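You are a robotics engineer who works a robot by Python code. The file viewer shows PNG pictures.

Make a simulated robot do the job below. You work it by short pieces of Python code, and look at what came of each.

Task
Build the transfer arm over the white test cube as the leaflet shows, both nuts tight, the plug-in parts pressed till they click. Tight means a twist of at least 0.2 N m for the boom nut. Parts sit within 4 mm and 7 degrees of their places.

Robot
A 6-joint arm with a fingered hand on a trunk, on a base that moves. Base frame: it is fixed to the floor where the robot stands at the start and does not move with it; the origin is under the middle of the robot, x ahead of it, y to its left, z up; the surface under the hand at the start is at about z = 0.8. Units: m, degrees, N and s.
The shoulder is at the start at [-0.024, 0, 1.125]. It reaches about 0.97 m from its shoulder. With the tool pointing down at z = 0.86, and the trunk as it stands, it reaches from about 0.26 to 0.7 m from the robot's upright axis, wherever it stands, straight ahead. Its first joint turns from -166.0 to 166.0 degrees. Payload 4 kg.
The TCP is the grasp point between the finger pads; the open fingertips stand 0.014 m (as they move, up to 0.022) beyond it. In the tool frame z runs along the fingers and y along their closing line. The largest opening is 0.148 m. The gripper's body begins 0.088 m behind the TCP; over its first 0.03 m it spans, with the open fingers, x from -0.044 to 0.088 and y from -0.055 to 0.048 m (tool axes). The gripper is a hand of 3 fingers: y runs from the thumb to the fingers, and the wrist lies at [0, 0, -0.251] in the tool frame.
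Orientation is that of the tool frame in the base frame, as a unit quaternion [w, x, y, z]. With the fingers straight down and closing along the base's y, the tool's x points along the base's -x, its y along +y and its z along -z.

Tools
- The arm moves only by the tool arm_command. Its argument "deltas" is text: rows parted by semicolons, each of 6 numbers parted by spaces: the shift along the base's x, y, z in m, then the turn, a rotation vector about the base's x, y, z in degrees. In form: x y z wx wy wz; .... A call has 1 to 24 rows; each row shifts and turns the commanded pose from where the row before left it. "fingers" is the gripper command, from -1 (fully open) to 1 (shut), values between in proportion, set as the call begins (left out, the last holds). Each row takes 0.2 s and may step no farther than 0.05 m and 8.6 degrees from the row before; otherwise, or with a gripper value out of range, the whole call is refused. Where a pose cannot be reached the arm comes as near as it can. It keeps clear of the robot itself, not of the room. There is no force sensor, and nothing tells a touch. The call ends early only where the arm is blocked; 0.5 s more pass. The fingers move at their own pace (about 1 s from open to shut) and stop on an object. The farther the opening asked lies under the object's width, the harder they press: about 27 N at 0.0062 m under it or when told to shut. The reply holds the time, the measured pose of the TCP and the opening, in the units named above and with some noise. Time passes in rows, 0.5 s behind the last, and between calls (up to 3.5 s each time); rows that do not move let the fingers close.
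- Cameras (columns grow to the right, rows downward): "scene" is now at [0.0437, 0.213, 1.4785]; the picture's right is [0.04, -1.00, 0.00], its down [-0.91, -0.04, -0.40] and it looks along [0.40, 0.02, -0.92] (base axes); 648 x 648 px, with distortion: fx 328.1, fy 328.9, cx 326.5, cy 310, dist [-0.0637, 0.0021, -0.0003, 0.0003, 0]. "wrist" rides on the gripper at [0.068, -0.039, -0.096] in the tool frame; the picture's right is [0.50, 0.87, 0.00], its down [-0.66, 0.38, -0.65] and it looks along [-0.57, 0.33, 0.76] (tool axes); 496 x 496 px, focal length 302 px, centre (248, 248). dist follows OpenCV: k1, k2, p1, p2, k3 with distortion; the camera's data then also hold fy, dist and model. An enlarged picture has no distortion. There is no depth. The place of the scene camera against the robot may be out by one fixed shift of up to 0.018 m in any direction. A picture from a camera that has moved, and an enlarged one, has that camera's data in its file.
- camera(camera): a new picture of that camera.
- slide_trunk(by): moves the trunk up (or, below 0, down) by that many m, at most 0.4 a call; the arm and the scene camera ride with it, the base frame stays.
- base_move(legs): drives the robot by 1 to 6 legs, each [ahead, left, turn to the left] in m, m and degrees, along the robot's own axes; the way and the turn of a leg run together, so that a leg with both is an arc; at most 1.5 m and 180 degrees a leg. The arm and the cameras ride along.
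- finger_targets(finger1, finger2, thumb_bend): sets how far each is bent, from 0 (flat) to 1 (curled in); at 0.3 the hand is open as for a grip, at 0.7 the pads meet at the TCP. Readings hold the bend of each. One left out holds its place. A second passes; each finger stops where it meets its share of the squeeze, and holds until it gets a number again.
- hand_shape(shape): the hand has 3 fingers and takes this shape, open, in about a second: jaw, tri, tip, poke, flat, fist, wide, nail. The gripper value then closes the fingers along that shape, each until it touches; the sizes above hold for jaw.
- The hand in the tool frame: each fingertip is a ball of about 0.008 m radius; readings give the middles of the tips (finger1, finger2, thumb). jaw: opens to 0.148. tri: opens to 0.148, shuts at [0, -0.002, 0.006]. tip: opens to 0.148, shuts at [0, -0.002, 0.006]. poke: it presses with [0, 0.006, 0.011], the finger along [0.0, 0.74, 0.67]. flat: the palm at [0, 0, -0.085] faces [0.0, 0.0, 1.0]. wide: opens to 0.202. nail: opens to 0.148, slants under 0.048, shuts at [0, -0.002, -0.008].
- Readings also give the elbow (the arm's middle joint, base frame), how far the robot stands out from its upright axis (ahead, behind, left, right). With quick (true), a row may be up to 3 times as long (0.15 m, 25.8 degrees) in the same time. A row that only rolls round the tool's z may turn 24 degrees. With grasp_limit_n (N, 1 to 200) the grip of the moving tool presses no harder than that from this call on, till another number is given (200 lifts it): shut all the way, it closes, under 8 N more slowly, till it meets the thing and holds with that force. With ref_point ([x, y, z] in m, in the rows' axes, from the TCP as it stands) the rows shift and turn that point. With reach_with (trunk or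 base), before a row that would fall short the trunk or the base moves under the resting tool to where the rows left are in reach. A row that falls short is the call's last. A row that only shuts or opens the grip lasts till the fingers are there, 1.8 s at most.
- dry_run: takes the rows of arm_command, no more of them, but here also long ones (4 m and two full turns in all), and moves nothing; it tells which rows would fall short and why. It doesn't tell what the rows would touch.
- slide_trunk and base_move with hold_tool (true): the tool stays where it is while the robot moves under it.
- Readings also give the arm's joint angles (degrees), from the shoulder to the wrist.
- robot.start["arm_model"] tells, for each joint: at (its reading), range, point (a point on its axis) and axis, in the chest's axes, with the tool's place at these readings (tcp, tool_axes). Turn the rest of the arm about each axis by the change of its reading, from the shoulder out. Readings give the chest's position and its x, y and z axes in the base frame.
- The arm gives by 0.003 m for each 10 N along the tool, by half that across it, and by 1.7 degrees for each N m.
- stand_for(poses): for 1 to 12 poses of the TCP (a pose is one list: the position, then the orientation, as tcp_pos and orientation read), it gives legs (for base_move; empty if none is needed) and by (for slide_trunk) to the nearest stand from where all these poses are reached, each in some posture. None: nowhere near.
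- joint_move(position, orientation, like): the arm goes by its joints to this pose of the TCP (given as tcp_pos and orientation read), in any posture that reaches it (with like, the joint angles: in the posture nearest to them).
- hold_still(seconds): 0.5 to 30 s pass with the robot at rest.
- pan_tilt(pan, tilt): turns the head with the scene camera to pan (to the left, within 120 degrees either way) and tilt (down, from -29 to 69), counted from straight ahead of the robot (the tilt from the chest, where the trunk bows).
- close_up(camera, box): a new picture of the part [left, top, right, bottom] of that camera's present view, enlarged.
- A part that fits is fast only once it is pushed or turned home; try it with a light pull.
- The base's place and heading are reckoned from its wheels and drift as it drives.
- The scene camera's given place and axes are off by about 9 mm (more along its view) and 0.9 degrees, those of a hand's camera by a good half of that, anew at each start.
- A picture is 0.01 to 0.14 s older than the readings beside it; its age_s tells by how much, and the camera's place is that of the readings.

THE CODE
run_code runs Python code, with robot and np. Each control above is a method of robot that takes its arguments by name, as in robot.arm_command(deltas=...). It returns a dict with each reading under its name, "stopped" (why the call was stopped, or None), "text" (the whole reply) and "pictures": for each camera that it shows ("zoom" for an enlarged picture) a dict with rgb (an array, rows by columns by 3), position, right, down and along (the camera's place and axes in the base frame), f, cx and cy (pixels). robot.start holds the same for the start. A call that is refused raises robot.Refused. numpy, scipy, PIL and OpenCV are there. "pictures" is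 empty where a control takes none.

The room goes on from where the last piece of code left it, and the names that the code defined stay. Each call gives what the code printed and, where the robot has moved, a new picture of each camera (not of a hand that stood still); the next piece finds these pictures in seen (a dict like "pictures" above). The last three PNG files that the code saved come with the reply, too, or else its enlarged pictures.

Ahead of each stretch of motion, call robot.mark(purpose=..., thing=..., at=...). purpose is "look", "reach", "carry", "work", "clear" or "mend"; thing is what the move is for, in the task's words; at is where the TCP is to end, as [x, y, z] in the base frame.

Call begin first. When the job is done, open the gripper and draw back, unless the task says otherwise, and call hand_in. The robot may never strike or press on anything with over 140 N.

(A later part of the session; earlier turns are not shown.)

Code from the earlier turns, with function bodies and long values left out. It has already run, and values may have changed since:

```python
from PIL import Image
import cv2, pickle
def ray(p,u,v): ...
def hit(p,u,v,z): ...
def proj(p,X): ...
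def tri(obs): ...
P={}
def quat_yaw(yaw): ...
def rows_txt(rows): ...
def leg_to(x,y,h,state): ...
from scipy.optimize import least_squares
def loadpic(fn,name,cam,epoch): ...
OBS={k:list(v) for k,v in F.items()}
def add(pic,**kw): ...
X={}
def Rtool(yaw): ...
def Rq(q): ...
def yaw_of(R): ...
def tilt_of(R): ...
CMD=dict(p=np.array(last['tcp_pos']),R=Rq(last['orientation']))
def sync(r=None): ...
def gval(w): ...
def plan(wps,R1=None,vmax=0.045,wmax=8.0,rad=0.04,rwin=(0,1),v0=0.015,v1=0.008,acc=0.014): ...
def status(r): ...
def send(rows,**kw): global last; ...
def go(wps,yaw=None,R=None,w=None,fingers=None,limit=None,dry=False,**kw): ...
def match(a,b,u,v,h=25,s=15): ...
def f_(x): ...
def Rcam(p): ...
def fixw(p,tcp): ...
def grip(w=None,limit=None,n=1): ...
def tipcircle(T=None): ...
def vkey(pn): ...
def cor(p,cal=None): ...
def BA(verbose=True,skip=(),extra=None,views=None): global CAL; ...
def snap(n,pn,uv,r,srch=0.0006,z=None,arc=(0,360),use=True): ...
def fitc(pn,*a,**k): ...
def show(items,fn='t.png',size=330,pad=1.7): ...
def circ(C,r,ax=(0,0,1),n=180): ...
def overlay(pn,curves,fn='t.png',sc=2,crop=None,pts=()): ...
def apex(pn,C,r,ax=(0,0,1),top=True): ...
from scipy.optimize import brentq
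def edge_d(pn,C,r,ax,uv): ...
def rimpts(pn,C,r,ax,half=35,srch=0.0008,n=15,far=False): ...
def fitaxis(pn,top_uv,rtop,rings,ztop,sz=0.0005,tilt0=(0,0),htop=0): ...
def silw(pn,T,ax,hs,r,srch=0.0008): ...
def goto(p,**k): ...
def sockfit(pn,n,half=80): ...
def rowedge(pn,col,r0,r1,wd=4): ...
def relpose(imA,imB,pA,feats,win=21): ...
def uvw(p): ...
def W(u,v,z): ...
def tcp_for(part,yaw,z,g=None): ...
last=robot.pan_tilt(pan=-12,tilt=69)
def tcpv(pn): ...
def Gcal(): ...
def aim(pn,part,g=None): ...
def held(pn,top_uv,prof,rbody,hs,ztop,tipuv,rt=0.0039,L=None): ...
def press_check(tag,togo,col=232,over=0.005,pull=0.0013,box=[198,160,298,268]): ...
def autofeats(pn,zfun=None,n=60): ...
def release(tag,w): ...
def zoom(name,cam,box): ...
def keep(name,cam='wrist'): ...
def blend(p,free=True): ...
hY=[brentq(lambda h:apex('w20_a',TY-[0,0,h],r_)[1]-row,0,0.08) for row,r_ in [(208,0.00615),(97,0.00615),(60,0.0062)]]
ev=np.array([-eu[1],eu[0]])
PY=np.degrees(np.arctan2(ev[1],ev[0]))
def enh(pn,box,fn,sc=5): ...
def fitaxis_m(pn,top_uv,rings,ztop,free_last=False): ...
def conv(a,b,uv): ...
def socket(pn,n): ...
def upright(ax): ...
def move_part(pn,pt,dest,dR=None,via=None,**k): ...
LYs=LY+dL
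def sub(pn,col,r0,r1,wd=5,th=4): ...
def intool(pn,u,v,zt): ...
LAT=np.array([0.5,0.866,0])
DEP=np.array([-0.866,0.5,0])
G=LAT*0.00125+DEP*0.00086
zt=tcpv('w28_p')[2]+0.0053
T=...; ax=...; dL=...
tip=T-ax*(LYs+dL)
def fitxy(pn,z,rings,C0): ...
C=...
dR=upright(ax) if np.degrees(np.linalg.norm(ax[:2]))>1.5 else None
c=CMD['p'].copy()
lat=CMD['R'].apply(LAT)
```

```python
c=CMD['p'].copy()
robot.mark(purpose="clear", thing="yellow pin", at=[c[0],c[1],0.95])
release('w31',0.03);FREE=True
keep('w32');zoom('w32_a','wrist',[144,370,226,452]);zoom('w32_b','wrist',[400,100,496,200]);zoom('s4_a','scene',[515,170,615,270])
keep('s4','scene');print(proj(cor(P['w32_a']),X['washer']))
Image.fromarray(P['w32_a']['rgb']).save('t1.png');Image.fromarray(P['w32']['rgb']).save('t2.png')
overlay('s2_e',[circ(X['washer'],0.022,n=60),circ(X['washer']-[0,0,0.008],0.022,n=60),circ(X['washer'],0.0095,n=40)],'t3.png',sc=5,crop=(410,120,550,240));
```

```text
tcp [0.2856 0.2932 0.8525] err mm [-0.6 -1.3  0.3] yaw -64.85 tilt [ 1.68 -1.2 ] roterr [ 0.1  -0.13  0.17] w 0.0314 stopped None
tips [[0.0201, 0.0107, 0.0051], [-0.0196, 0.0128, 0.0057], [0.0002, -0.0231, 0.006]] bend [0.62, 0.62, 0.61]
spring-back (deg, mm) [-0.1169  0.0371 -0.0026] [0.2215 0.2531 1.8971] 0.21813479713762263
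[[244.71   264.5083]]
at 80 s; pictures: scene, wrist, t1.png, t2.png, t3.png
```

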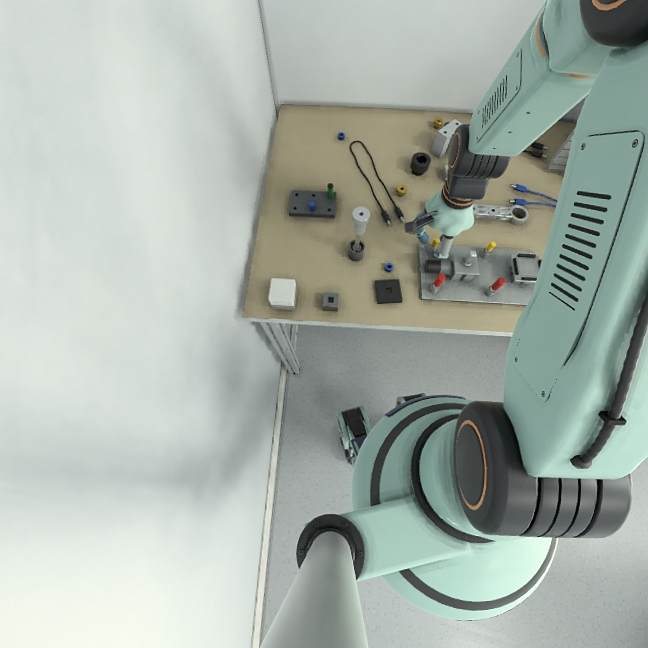

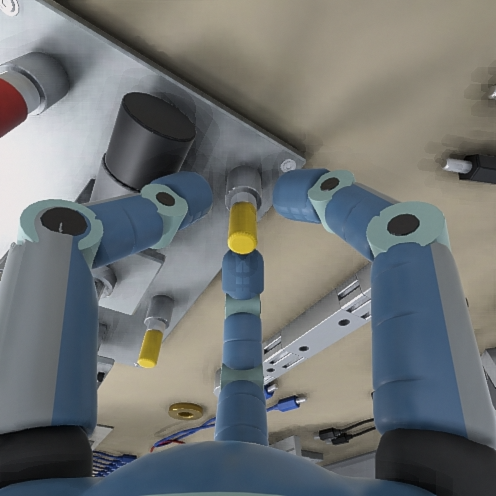

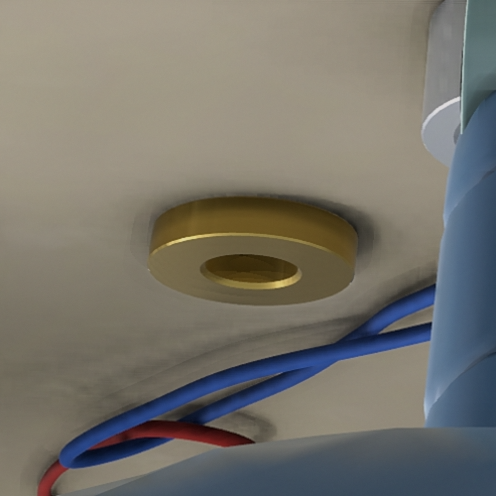

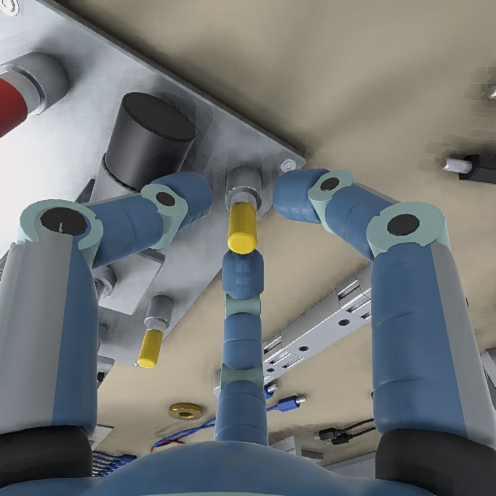

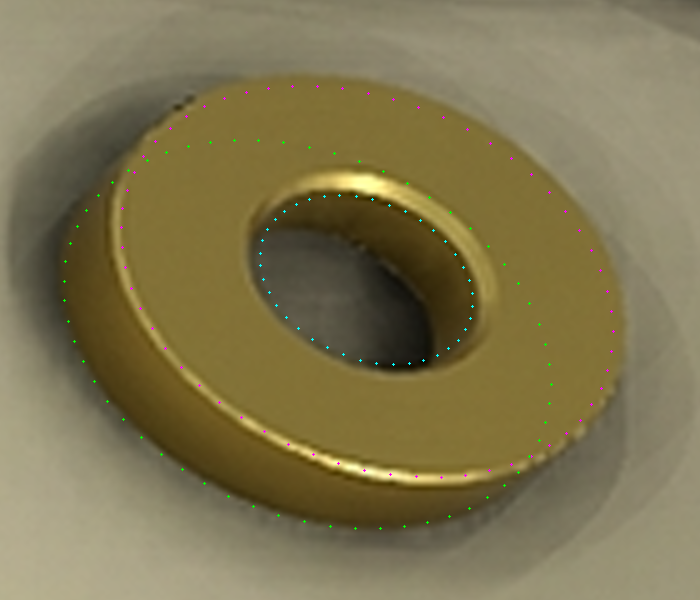

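```python
add('w32_a',washer=(251,270));OBS['washer']=[o for o in OBS['washer'] if o[0]!='s1']
Xw=tri([(cor(P[a]),u,v) for a,u,v in OBS['washer']]);print(Xw);X['washer']=Xw[0]
c=CMD['p'].copy();tg=tcp_for(X['washer'],-65,0.84)
robot.mark(purpose="reach", thing="brass washer", at=[tg[0],tg[1],0.812])
go([[c[0],c[1],0.885]],vmax=0.02,v1=0.02,dry=True)
rows1,_,_=plan([[c[0],c[1],0.93],np.r_[tg[:2],0.90],tg],Rtool(-65),rad=[0.04,0.04],rwin=(0.1,0.8))
send(rows1[:3]);r=send(rows1[3:],fingers=gval(0.064))
keep('w33');zoom('w33_a','wrist',[170,130,320,280]);print(proj(cor(P['w33_a']),X['washer']),last['fingertips'])
```

```text
(array([0.5343, 0.0199, 0.8053]), array([0.0003, 0.0004, 0.0006, 0.0004, 0.0014]))
2 every row is in reach
tcp [0.2994 0.2777 0.9253] err mm [-0.1 -1.9  0.4] yaw -64.85 tilt [ 1.42 -1.18] roterr [0.03 0.01 0.16] w 0.0309 stopped None
tcp [0.5308 0.0187 0.8382] err mm [-2.1 -0.7 -1.8] yaw -64.84 tilt [0.06 0.1 ] roterr [ 0.1  -0.06  0.16] w 0.064 stopped None
[[249.0821 215.4883]] [[0.0343, 0.0202, 0.006], [-0.0341, 0.0201, 0.0059], [-0.0005, -0.04, 0.0057]]
at 84 s; pictures: scene, wrist, 248_zoom.png
```

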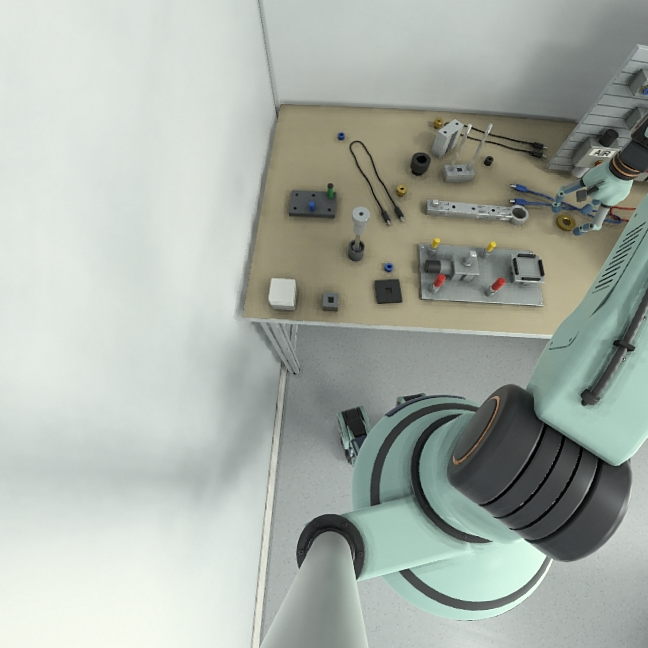

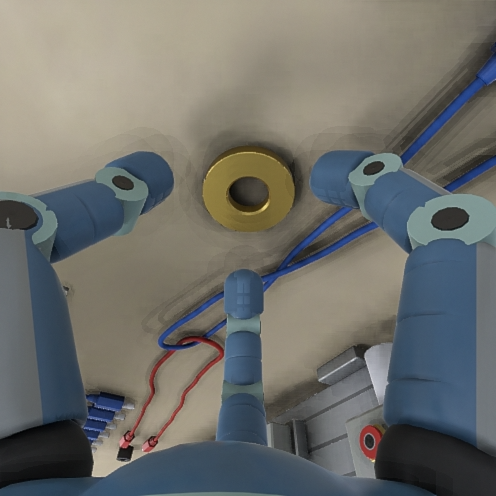

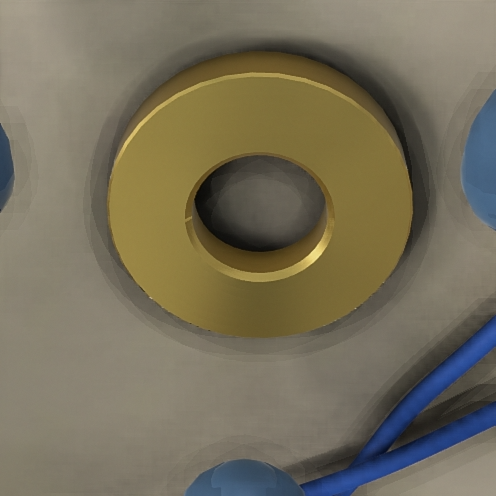

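```python
zoom('w33_b','wrist',[83,410,165,492])
p=cor(P['w33_a'])
f=fitc('w33_a',hit(p,259,216,0.805),0.0112,srch=0.0005);f['name']='hole';print(f['C'],f['r'],f['mad'],f['uv'])
f2=fitc('w33_a',f['C'],0.0228,srch=0.0006);print(f2['C'],f2['r'],f2['mad'],f2['uv'])
add('w33_a',washer=tuple(f2['uv']))
BA(verbose=['washer','sockFL','shaft','green','blue2'],views=['w33','w32'])
C=X['washer'];h=brentq(lambda h:apex('w33_a',C-[0,0,h],0.023)[1]-51,0,0.02);print('thick',h)
tg=tcp_for(C,-65,0.8)
overlay('w33',[circ(np.r_[C[:2]+0.04*np.array([np.cos(a),np.sin(a)]),0.80],0.01,n=30) for a in np.radians([85,-35,205])],'t1.png')
show([f,f2],'t2.png',pad=1.3);Image.fromarray(P['w33_b']['rgb']).save('t3.png')
```

```text
[0.536  0.0206 0.805 ] 0.011464384037820045 0.014047675769761707 [259.3341 219.8006]
[0.5361 0.0208 0.805 ] 0.023024818611359264 0.04985455866698582 [260.2225 219.6746]
cost 73.1 413 wrist deg,mm [-0.5693 -0.0053 -0.0512] [ 2.7856  0.7783 -2.0832] tool-frame mm [ 2.063   2.0267 -2.0835]
epochs {0: array([4.1242, 3.7736, 0.5974])}
w32 shift [-0.5 -0.2 -0.5] sd [0.6 0.6 0.5] raw-cam [-0.8 -0.3  0.3] cmd [ 0.4  0.4 -0.1]
w33 shift [-0.5 -0.3 -0.1] sd [0.6 0.6 0.7] raw-cam [-0.2 -1.6 -1.5] cmd [0.6 0.6 0.8]
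sockFL [0.2875 0.2936 0.8262] [0.6 0.6 4. ] [('s0_a', [-0.0, -0.1]), ('s1_d', [-0.1, 0.1]), ('s2_b', [0.1, 0.1]), ('w0_e', [-0.0, -0.0]), ('w1_e', [0.0, 0.0])]
green [0.3193 0.5717 0.8494] [0.6 0.6 3.9] [('s1_b', [0.2, 0.2]), ('s2_a', [0.3, 0.1]), ('w0_a', [0.1, 0.2]), ('w1_a', [0.0, 0.3]), ('w26_b', [-0.1, -0.1])]
shaft [0.2689 0.2173 0.8881] [1.  0.6 4.2] [('s0_a', [0.1, -0.3]), ('s1_d', [-0.2, 0.1]), ('s2_b', [0.2, 0.3])]
washer [0.5352 0.02   0.8058] [0.8 0.8 4. ] [('s0', [-0.1, -0.2]), ('s2_e', [-0.2, -0.1]), ('w2b_c', [0.4, 0.4]), ('w32_a', [-0.1, -0.1]), ('w33_a', [-0.1, -0.0]), ('w4_b', [0.1, 0.3])]
blue2 [0.5243 0.6454 0.8111] [1.  0.6 3.9] [('s0', [0.3, -2.4]), ('s1', [-1.4, -0.5]), ('s2', [1.5, -1.9]), ('w15_c', [-0.1, -0.1]), ('w1_g', [0.2, 0.3]), ('w26_c', [0.0, 0.0])]
thick 0.008049809772230165
at 84 s; pictures: t1.png, t2.png, t3.png
```

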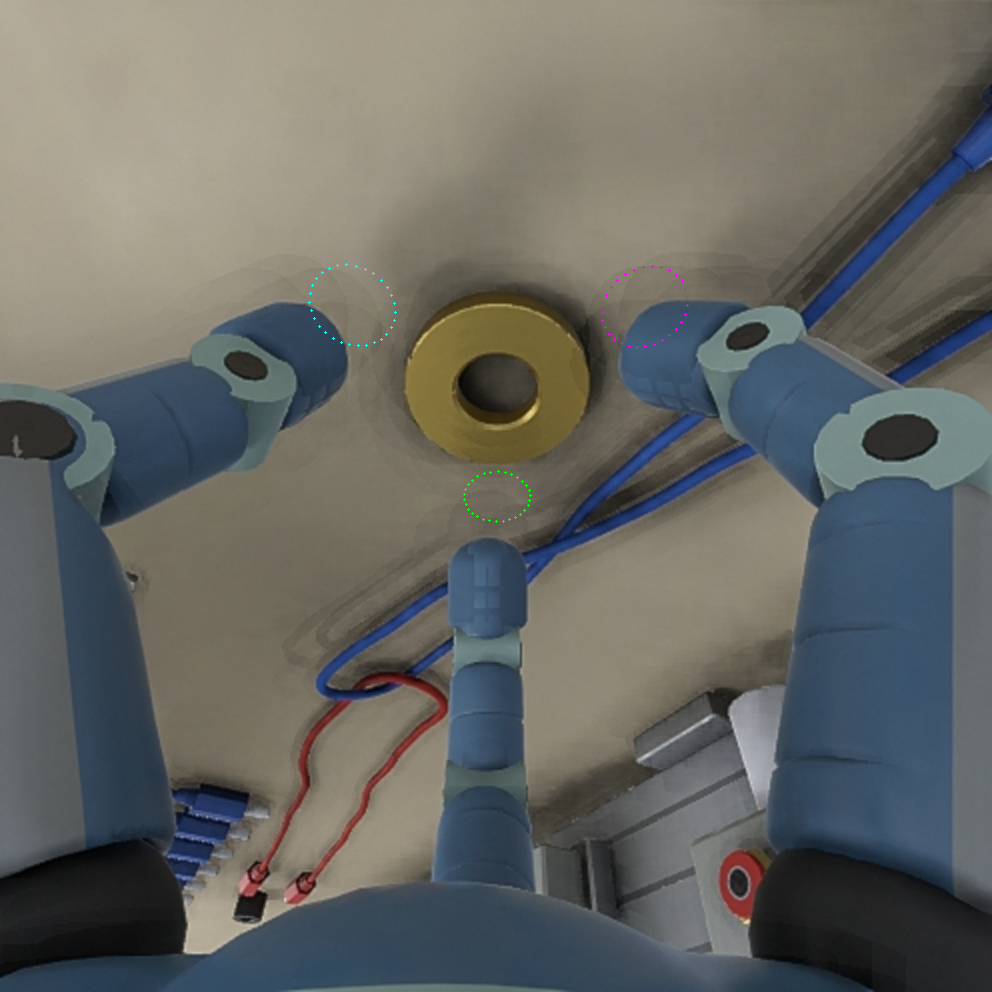

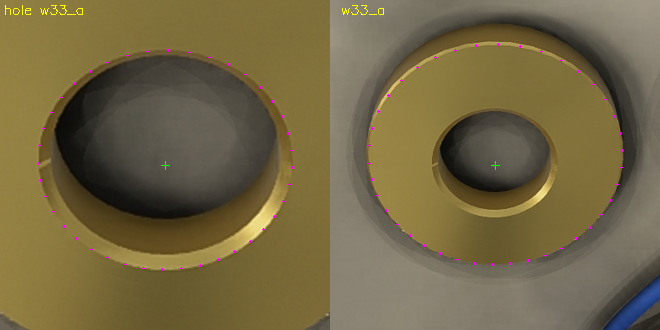

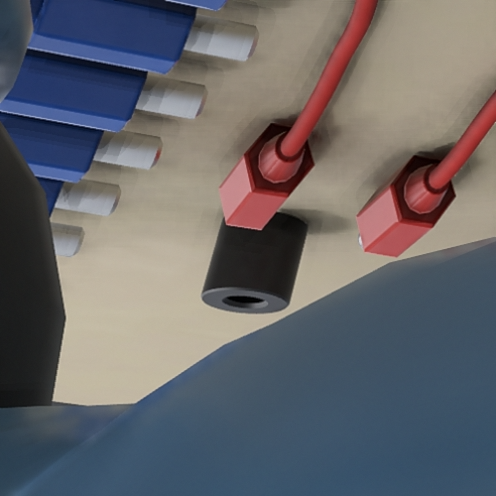

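```python
def updG():
    global G
    lat=np.mean([(intool(pn,*l,0.006)+intool(pn,*r_,0.006))@LAT/2 for pn,l,r_ in [('w16_a',(102,185),(375,170)),('w21_a',(75,140),(418,130)),('w26_a',(90,205),(380,195)),('w20_a',(72,190),(401,178))]])
    G=LAT*lat+DEP*(Gcal()@DEP);print('G lat,dep',G@LAT*1e3,G@DEP*1e3)
updG()
d=aim('w33_a',X['washer']);print(d*1e3)
def washz(tag):
    zoom(tag+'_a','wrist',[160,140,330,310]);pn=tag+'_a'
    f=fitc(pn,X['washer'],0.0228,srch=0.003,it=5);p=cor(P[pn]);k=WR/f['r'];Cc=p['position']+(f['C']-p['position'])*k
    print('cmd z %.4f'%CMD['p'][2],'washer below tcp %.2f'%((tcpv(pn)[2]-Cc[2])*1e3),'offset',np.round(aim(pn,Cc)*1e3,2),'mad',f['mad']);return f
WR=fitc('w33_a',X['washer'],0.0228,srch=0.003,it=5)['r'];print(WR,'cmd z',CMD['p'][2],'below tcp',tcpv('w33_a')[2]-X['washer'][2])
c=CMD['p'].copy();r=go([[c[0]+d[0],c[1]+d[1],0.8165]],vmax=0.012,v1=0.004);f=washz('w34');print(last['fingertips'])
```

```text
G lat,dep 0.7132403871527287 1.0226925327353917
[  2.1448   1.5547 -33.2834]
0.02312195077917119 cmd z 0.8400099999999993 below tcp 0.033282900684488026
tcp [0.5335 0.0207 0.8155] err mm [-1.5 -0.2 -1. ] yaw -64.84 tilt [0.06 0.1 ] roterr [ 0.1  -0.06  0.16] w 0.0642 stopped None
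cmd z 0.8165 washer below tcp 10.66 offset [  0.6   -0.19 -10.66] mad 0.046671400801147345
[[0.0343, 0.0202, 0.006], [-0.0341, 0.0201, 0.0059], [-0.0005, -0.04, 0.0057]]
at 85 s; pictures: scene, wrist, 252_zoom.png
```

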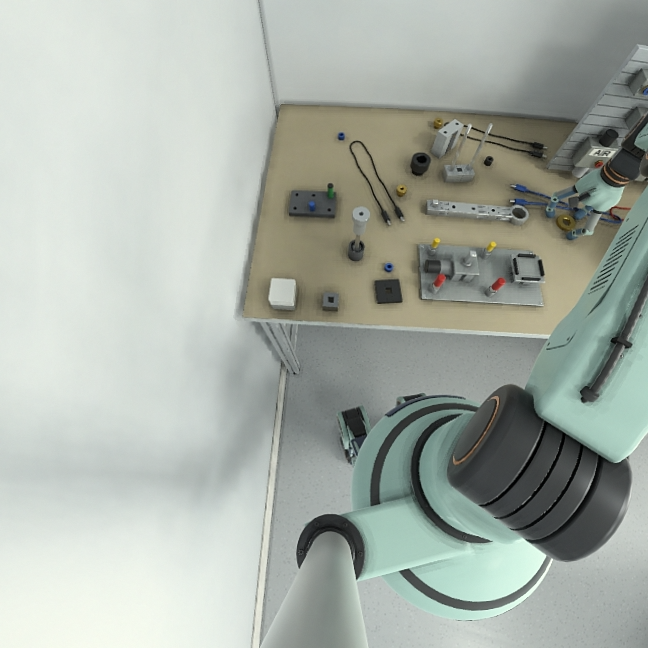

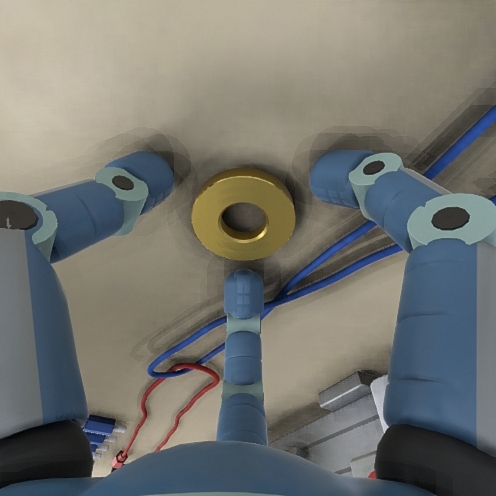

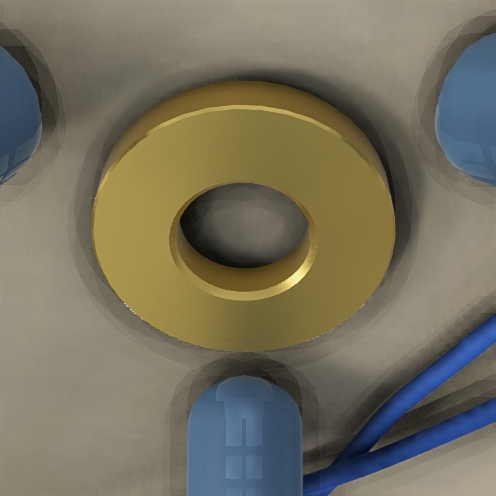

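```python
f0=f;prev=keep('w34');ft=[(244,183,0.8058),(200,195,0.8058),(290,200,0.8058),(225,215,0.8058),(262,222,0.8058),(175,368,0.806),(152,372,0.803),(284,298,0.805),(100,425,0.805),(362,385,0.82),(320,394,0.81),(450,155,0.801)]
for i in range(3):
    r=go([CMD['p']+[0,0,-0.002]],vmax=0.002);f=washz(f'w35{i}')
    dz=(f['uv'][1]-f0['uv'][1]);print('row shift',dz,last['fingertips'],last['bend']);f0=f
    if dz<4.5:break
```

```text
tcp [0.5336 0.0207 0.8152] err mm [-1.4 -0.2  0.7] yaw -64.84 tilt [0.16 0.04] roterr [ 0.04 -0.16  0.16] w 0.0646 stopped None
cmd z 0.8145 washer below tcp 10.25 offset [  0.47  -0.17 -10.25] mad 0.03783880381468855
row shift 0.9215283476285379 [[0.0343, 0.0202, 0.006], [-0.0341, 0.0201, 0.0059], [-0.0005, -0.04, 0.0057]] [0.53, 0.53, 0.52]
at 85 s; pictures: scene, wrist, 256_zoom.png
```

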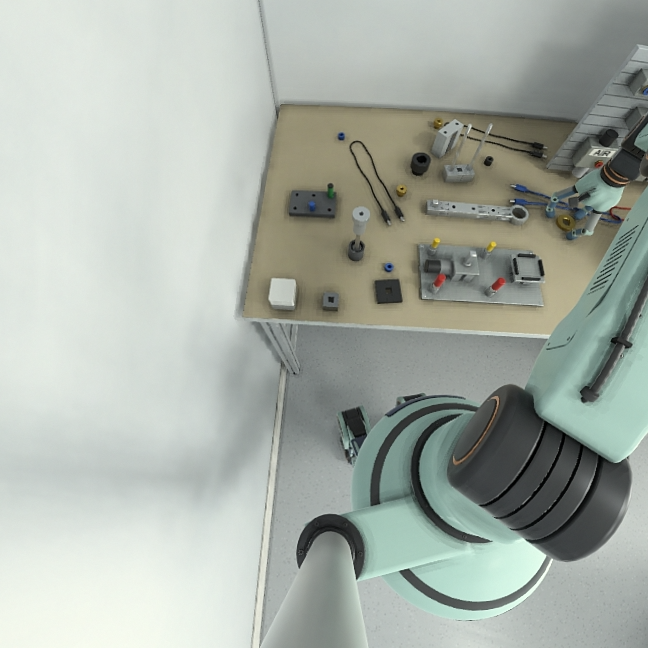

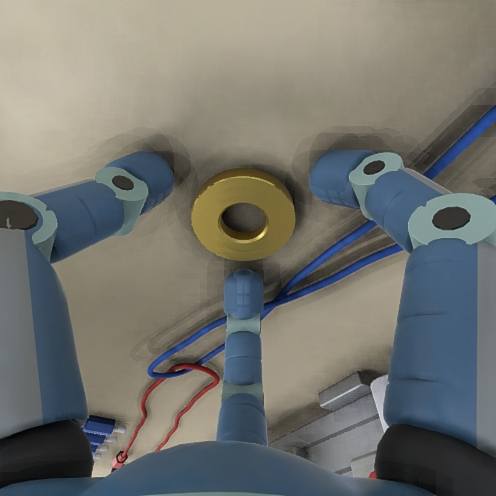

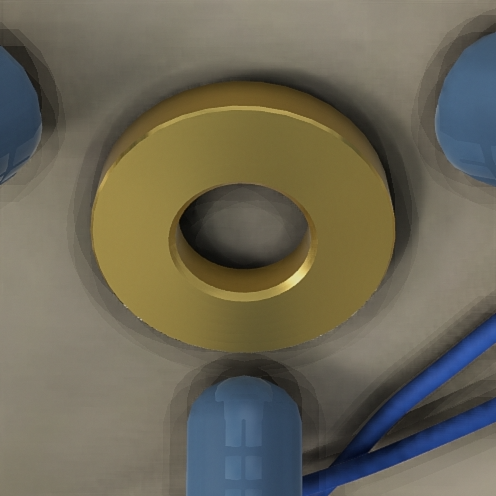

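```python
c=CMD['p'].copy()
r=go([[c[0]+0.0004,c[1]-0.0002,0.8168]],vmax=0.003)
grip(limit=12)
zoom('w36_a','wrist',[160,140,330,310])
robot.mark(purpose="carry", thing="brass washer", at=[0.269,0.217,0.87])
r=go([CMD['p']+[0,0,0.024]],vmax=0.008,v0=0.005)
zoom('w37_a','wrist',[160,140,330,310]);print(last['fingertips'])
```

```text
tcp [0.5336 0.0206 0.8154] err mm [-1.8 -0.1 -1.4] yaw -64.84 tilt [0.06 0.1 ] roterr [ 0.1  -0.06  0.16] w 0.0646 stopped None
tcp [0.533  0.0192 0.8183] err mm [-2.4 -1.5  1.5] yaw -64.84 tilt [ 0.19 -0.12] roterr [-0.12 -0.19  0.16] w 0.0399 stopped None
tips [[0.02, 0.0107, 0.004], [-0.0207, 0.0109, 0.0048], [-0.0009, -0.024, 0.004]] bend [0.62, 0.62, 0.6]
tcp [0.5356 0.0187 0.8393] err mm [ 0.2 -2.  -1.5] yaw -64.84 tilt [-0.03 -0.25] roterr [-0.25  0.03  0.16] w 0.0389 stopped None
[[0.021, 0.0113, 0.0045], [-0.0199, 0.0112, 0.0039], [-0.0009, -0.024, 0.004]]
at 89 s; pictures: scene, wrist, 260_zoom.png, 262_zoom.png
```

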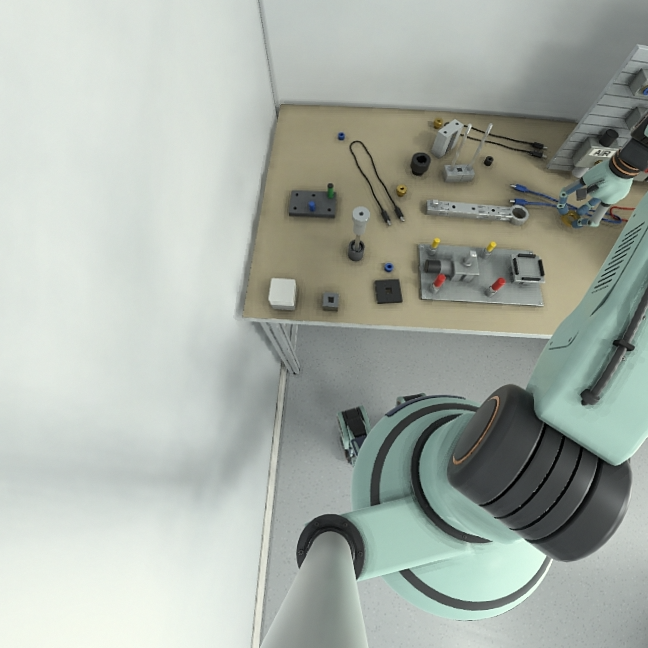

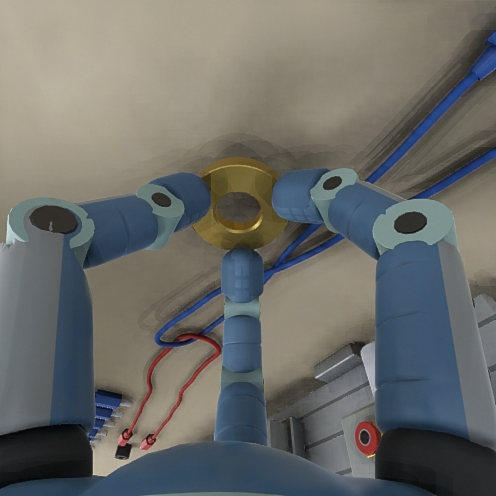

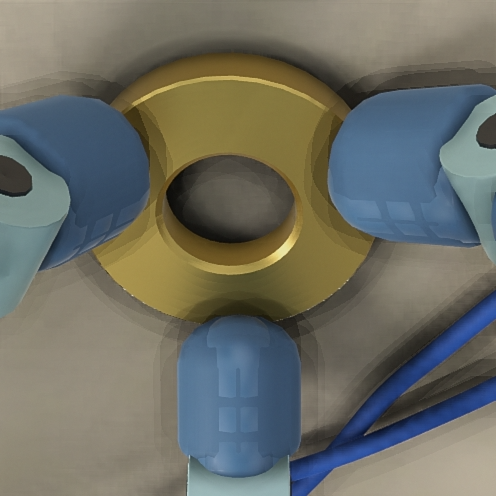

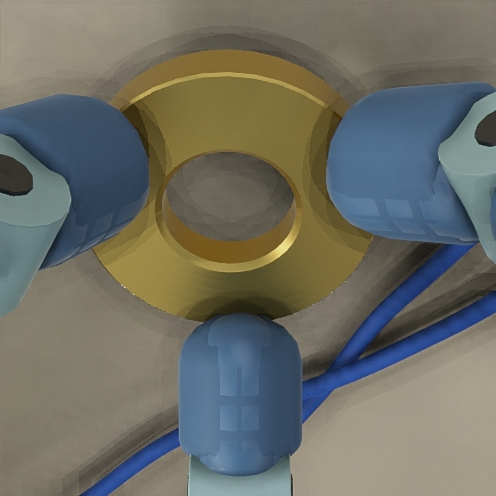

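```python
for pn in ['w350_a','w36_a','w37_a']:
    p=cor(P[pn]);uv={'w350_a':(243,241),'w36_a':(231,214),'w37_a':(229,211)}[pn]
    f=fitc(pn,hit(p,*uv,tcpv(pn)[2]-0.013),0.0112,srch=0.0008,it=4);
    if pn=='w350_a':HR=f['r']*(p['position'][2]-(tcpv(pn)[2]-0.01025))/(p['position'][2]-f['C'][2])
    Cc=p['position']+(f['C']-p['position'])*HR/f['r'];print(pn,f['r'],f['mad'],P[pn]['Rt'].inv().apply(Cc-tcpv(pn))*1e3)
# fingertip 2 outline against its nominal ball
for pn,uv,r_ in [('w0',(244,317),0.082),('w350_a',(244,376),0.040),('w20_a',(240,430),0.0248),('w15_a',(243,455),0.0255),('w26_a',(242,419),0.0225)]:
    p=cor(P[pn]);Ri=P[pn]['Rt'].inv();o=Ri.apply(p['position']-tcpv(pn));d=Ri.apply(ray(p,*uv))
    cb=DEP*r_+[0,0,0.006];n=np.array([d@DEP,d[2]]);q=np.array([(cb-o)@DEP,(cb-o)[2]])
    print(pn,'view deg from vertical %.1f'%np.degrees(np.arctan2(*n)),'ray to ball centre mm %.2f'%((q[0]*n[1]-q[1]*n[0])/np.linalg.norm(n)*1e3))
```

```text
w350_a 0.010538030847127422 0.019882261043837456 [-0.5339  1.2292 10.2535]
w36_a 0.01129968923253769 0.01600625763602693 [ 6.8391 -5.0261  2.9441]
w37_a 0.011295708882322088 0.030132753714489778 [ 7.1782 -5.2897  2.9764]
w0 view deg from vertical 54.3 ray to ball centre mm 7.36
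w350_a view deg from vertical 45.3 ray to ball centre mm 9.74
w20_a view deg from vertical 41.1 ray to ball centre mm 9.85
w15_a view deg from vertical 41.6 ray to ball centre mm 9.12
w26_a view deg from vertical 40.7 ray to ball centre mm 9.18
at 89 s; pictures: none, as the robot has not moved
```

```python
zoom('s5_a','scene',[545,180,625,245]);
t=cv2.resize(P['s5_a']['rgb'],None,fx=2,fy=2,interpolation=cv2.INTER_CUBIC)
p=cor(P['s5_a'])
for q in proj(p,np.array(last['tcp_pos'])+Rq(last['orientation']).apply(last['fingertips'])): cv2.circle(t,(int(q[0]*2),int(q[1]*2)),4,(255,0,0),-1)
Image.fromarray(t).save('t.png');print(last['text'])
```

```text
clock: 89.0
tcp_pos: [0.5356, 0.0187, 0.8393]
orientation: [0.001, 0.536, 0.844, -0.002]
width: 0.0389
shape: jaw
bend: [0.62, 0.62, 0.6]
fingertips: [[0.021, 0.0113, 0.0045], [-0.0199, 0.0112, 0.0039], [-0.0009, -0.024, 0.004]]
joint angles: [49.3, 58.5, 0.0, 61.9, 7.0, 54.8, -38.6]
elbow: [0.2376, 0.0859, 1.261]
joints allow a turn about the tool's z of: [210.0, -130.0]
trunk travel left (down, up): [-0.275, 0.042]
robot x, y, heading: [-0.0921, 0.1458, 39.5]
stands out: [0.46, 0.278, 0.343, 0.564]
chest position: [-0.134, 0.1115, 1.1291]
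chest axes: [[0.7628, 0.633, -0.1323], [-0.6386, 0.7695, 0.0], [0.1018, 0.0845, 0.9912]]
head pan, tilt: [-12.0, 68.7]
at 89 s; pictures: t.png
```

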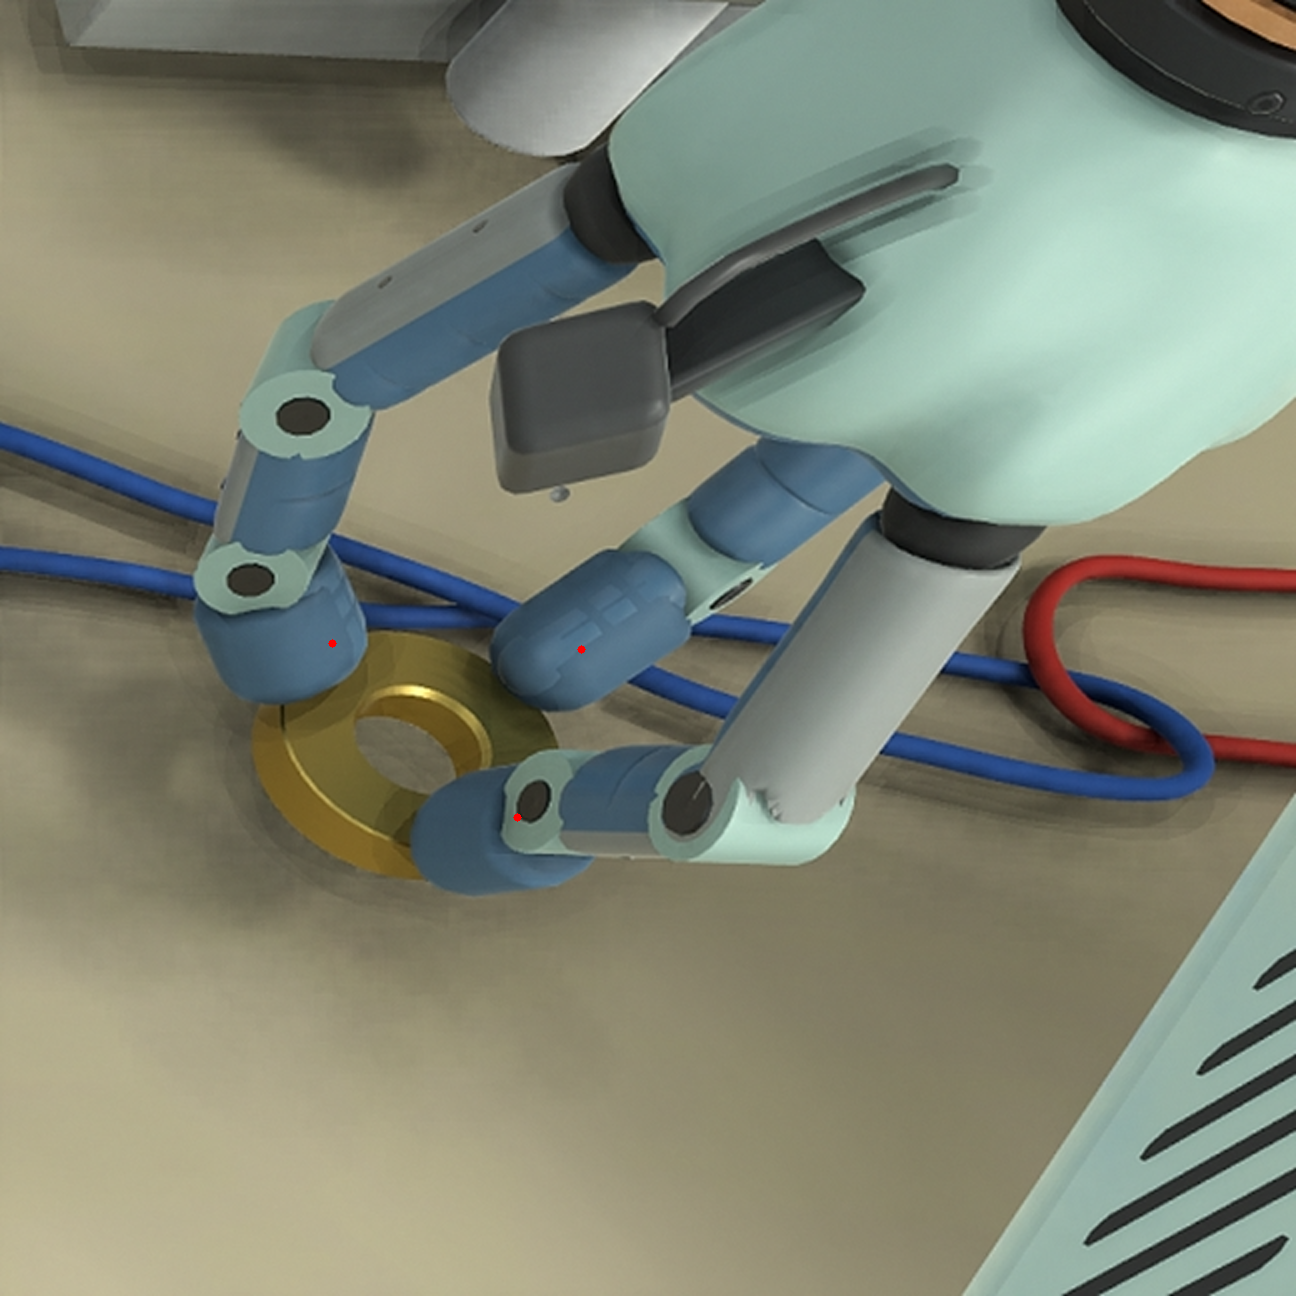

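```python
pn='w37_a';p=cor(P[pn]);f=fitc(pn,hit(p,229,211,tcpv(pn)[2]-0.014),0.0114,srch=0.0006,it=3);gW=P[pn]['Rt'].inv().apply(f['C']-tcpv(pn));print(gW*1e3,f['r'])
SH=np.r_[(X['sockNL'][:2]+X['sockNR'][:2])/2+ev*0.0482,0.8255];print(SH,X['shaft'])
tg=tcp_for(SH,-65,0.922,g=gW*[1,1,0]);c=CMD['p'].copy()
robot.mark(purpose="carry", thing="brass washer", at=[tg[0],tg[1],0.875])
r=go([[c[0],c[1],0.93],[tg[0]+0.06,tg[1]-0.045,0.945],tg],vmax=0.035,v0=0.008,acc=0.009,v1=0.006,rad=[0.05,0.04])
keep('w38');zoom('w38_a','wrist',[175,125,310,260]);
```

```text
[ 0.3242 -1.8364 13.995 ] 0.011398822642125868
[0.2691 0.217  0.8255] [0.2689 0.2173 0.8881]
tcp [0.2692 0.2165 0.9206] err mm [-1.7 -1.  -1.4] yaw -64.84 tilt [-0.03 -0.25] roterr [-0.25  0.03  0.16] w 0.039 stopped None
at 92 s; pictures: scene, wrist, 267_zoom.png
```

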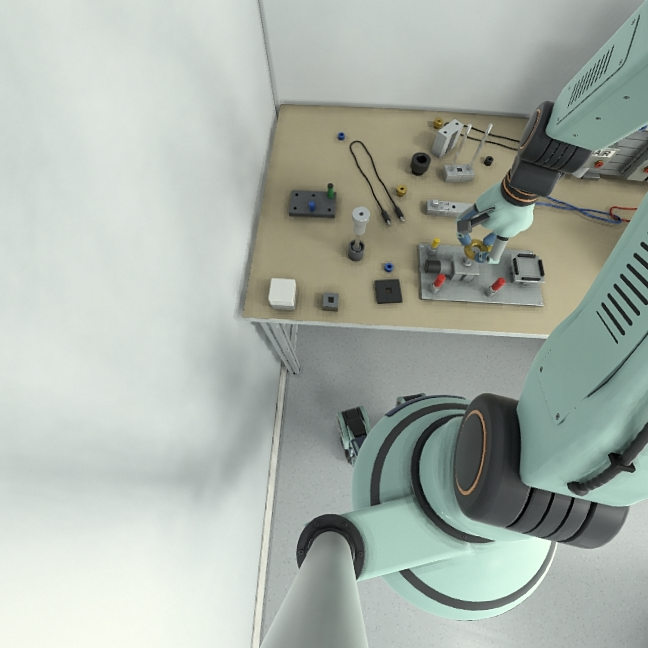

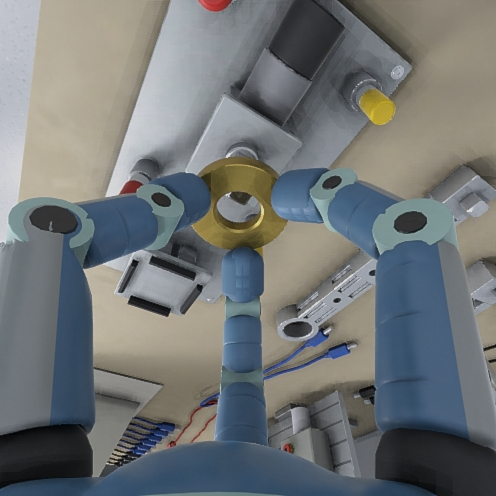

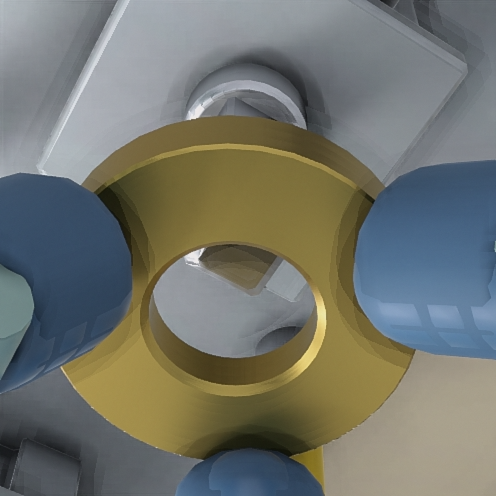

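```python
def sq(C,a,yaw,b=None,n=12):
    b=a if b is None else b;e1=np.array([np.cos(np.radians(yaw-90)),np.sin(np.radians(yaw-90)),0]);e2=np.array([-e1[1],e1[0],0])
    cs=[np.array(C)+e1*a/2*i+e2*b/2*j for i,j in[(1,1),(1,-1),(-1,-1),(-1,1),(1,1)]]
    return np.vstack([np.linspace(cs[i],cs[i+1],n,endpoint=False) for i in range(4)])
pn='w38_a';p=cor(P[pn]);f=fitc(pn,tcpv(pn)+P[pn]['Rt'].apply(gW),0.0114,srch=0.001,it=4);print(f['r'],f['mad'],(f['C']-SH)*1e3)
zoom('w38_b','wrist',[335,40,425,130]);print(proj(cor(P['w38_b']),X['screwFL']))
S=lambda z:np.r_[SH[:2],z]
overlay(pn,[sq(S(0.888),0.010,PY),sq(S(0.8865),0.013,PY),circ(S(0.8555),0.0113,n=50),circ(S(0.851),0.0113,n=50),sq(S(0.851),0.06,PY,n=40),f['ring'][::2]],'t1.png')
overlay('s2_b',[sq(S(0.888),0.010,PY,n=5),sq(S(0.8865),0.013,PY,n=5),circ(S(0.8555),0.0113,n=30),circ(S(0.851),0.0113,n=30),sq(S(0.851),0.06,PY,n=30)],'t2.png',sc=4,crop=(230,200,450,410));Image.fromarray(P['w38_b']['rgb']).save('t3.png')
```

```text
0.011250717602769555 0.0376329549271911 [-0.5186 -0.2214 81.8613]
[[347.0329 168.1314]]
at 92 s; pictures: t1.png, t2.png, t3.png
```

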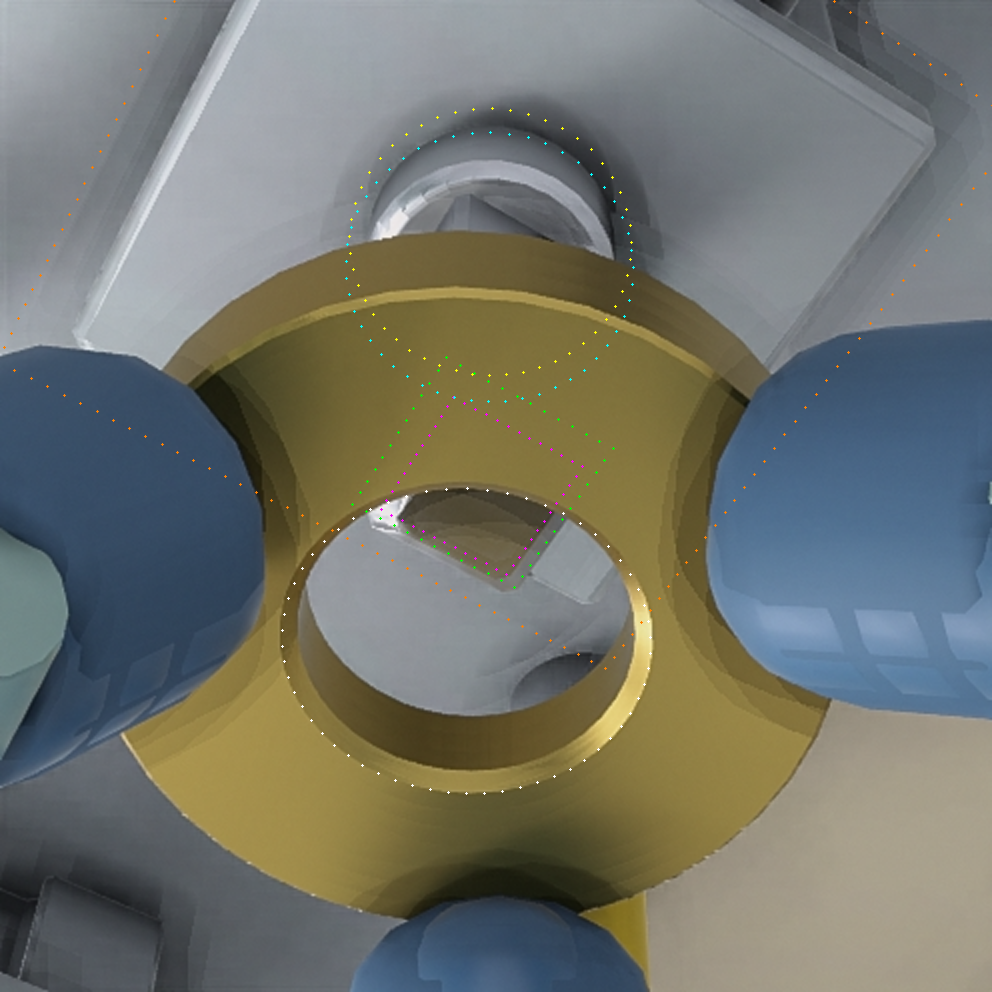

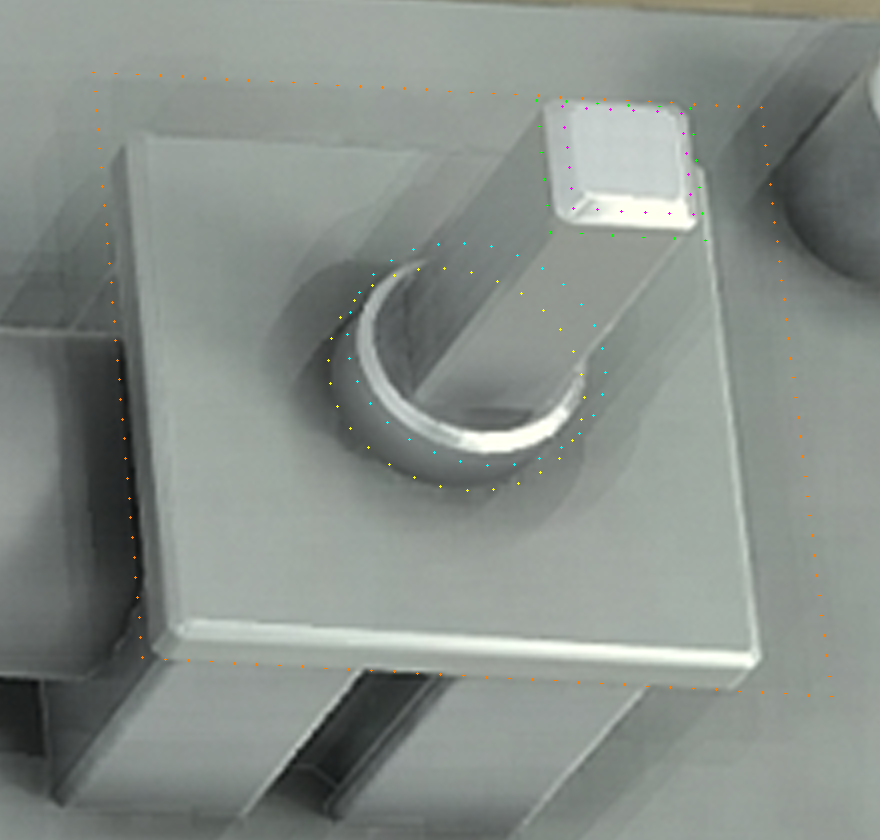

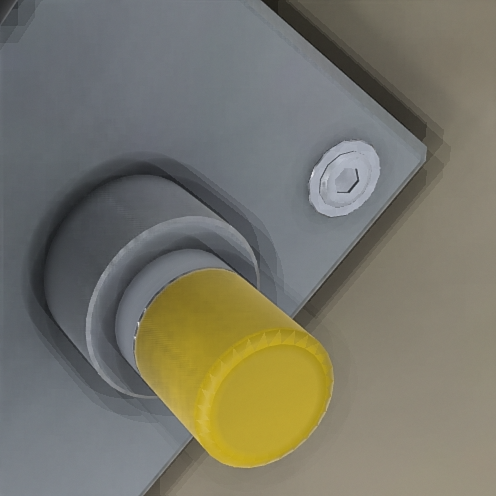

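```python
zg=brentq(lambda z:apex(pn,S(z),0.0098)[1]-63,0.83,0.87);print('gearbox top',zg,[brentq(lambda z:apex(pn,S(z),rr)[1]-row,0.83,0.88) for rr,row in [(0.0098,80),(0.0086,90)]])
print([uvw(hit(cor(P[pn]),*q,zg))*1e3 for q in [(463,68),(42,166)]])
c=CMD['p'].copy();dz=zg+0.008-f['C'][2]+0.0007;print(dz)
r=go([c+[0.0001,0.0005,-0.006],c+[0.0001,0.0005,dz+0.0015]],vmax=0.012,v1=0.003,acc=0.004,v0=0.006,rad=0.002)
zoom('w39_a','wrist',[175,125,310,260]);
```

```text
gearbox top 0.8508082888797827 [0.8572003894577501, 0.8580291863677045]
[array([-25.3638,  24.3508, 850.8083]), array([ 23.9312, -24.8139, 850.8083])]
-0.04785303865003502
tcp [0.2701 0.2166 0.8756] err mm [-0.9 -1.4 -0. ] yaw -64.84 tilt [ 0.04 -0.16] roterr [-0.16 -0.04  0.16] w 0.0394 stopped None
at 94 s; pictures: scene, wrist, 271_zoom.png
```

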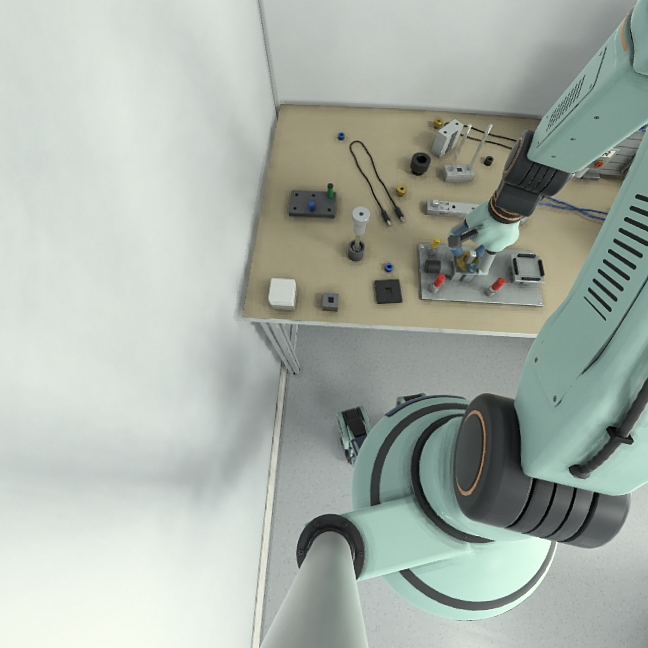

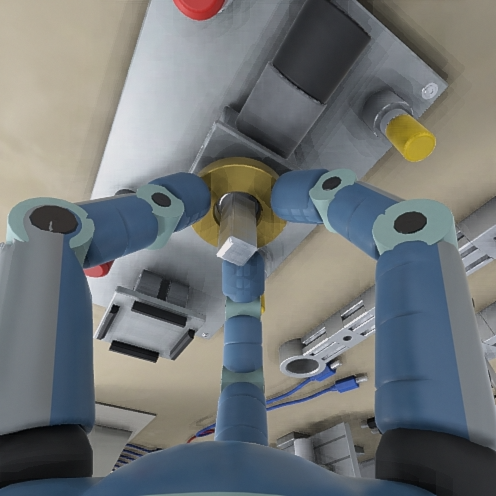

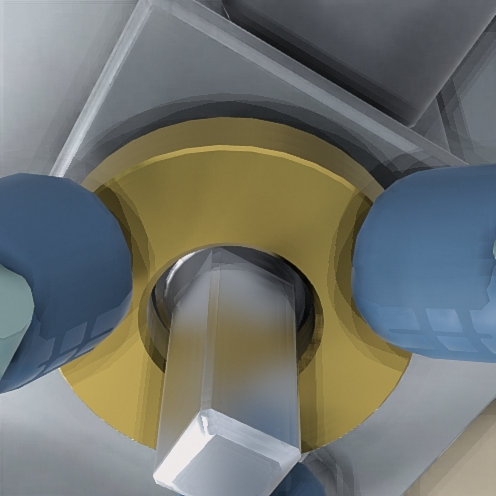

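```python
r=go([CMD['p']+[0,0,-0.002]],vmax=0.002)
zoom('w40_a','wrist',[175,125,310,260])
robot.mark(purpose="clear", thing="brass washer", at=[CMD['p'][0],CMD['p'][1],0.96])
grip(0.062,limit=200)
keep('w41');zoom('w41_a','wrist',[175,140,310,275]);zoom('w41_b','wrist',[80,260,210,390]);
```

```text
tcp [0.2705 0.2168 0.8729] err mm [-0.5 -1.2 -0.7] yaw -64.84 tilt [ 0.13 -0.22] roterr [-0.22 -0.13  0.16] w 0.0394 stopped None
tcp [0.2703 0.2181 0.8711] err mm [-0.7  0.1 -2.5] yaw -64.84 tilt [-0.03 -0.25] roterr [-0.25  0.03  0.16] w 0.0633 stopped None
tips [[0.0341, 0.02, 0.0059], [-0.0343, 0.0201, 0.0058], [-0.0001, -0.039, 0.0067]] bend [0.53, 0.53, 0.53]
at 95 s; pictures: scene, wrist, 274_zoom.png, 277_zoom.png, 278_zoom.png
```

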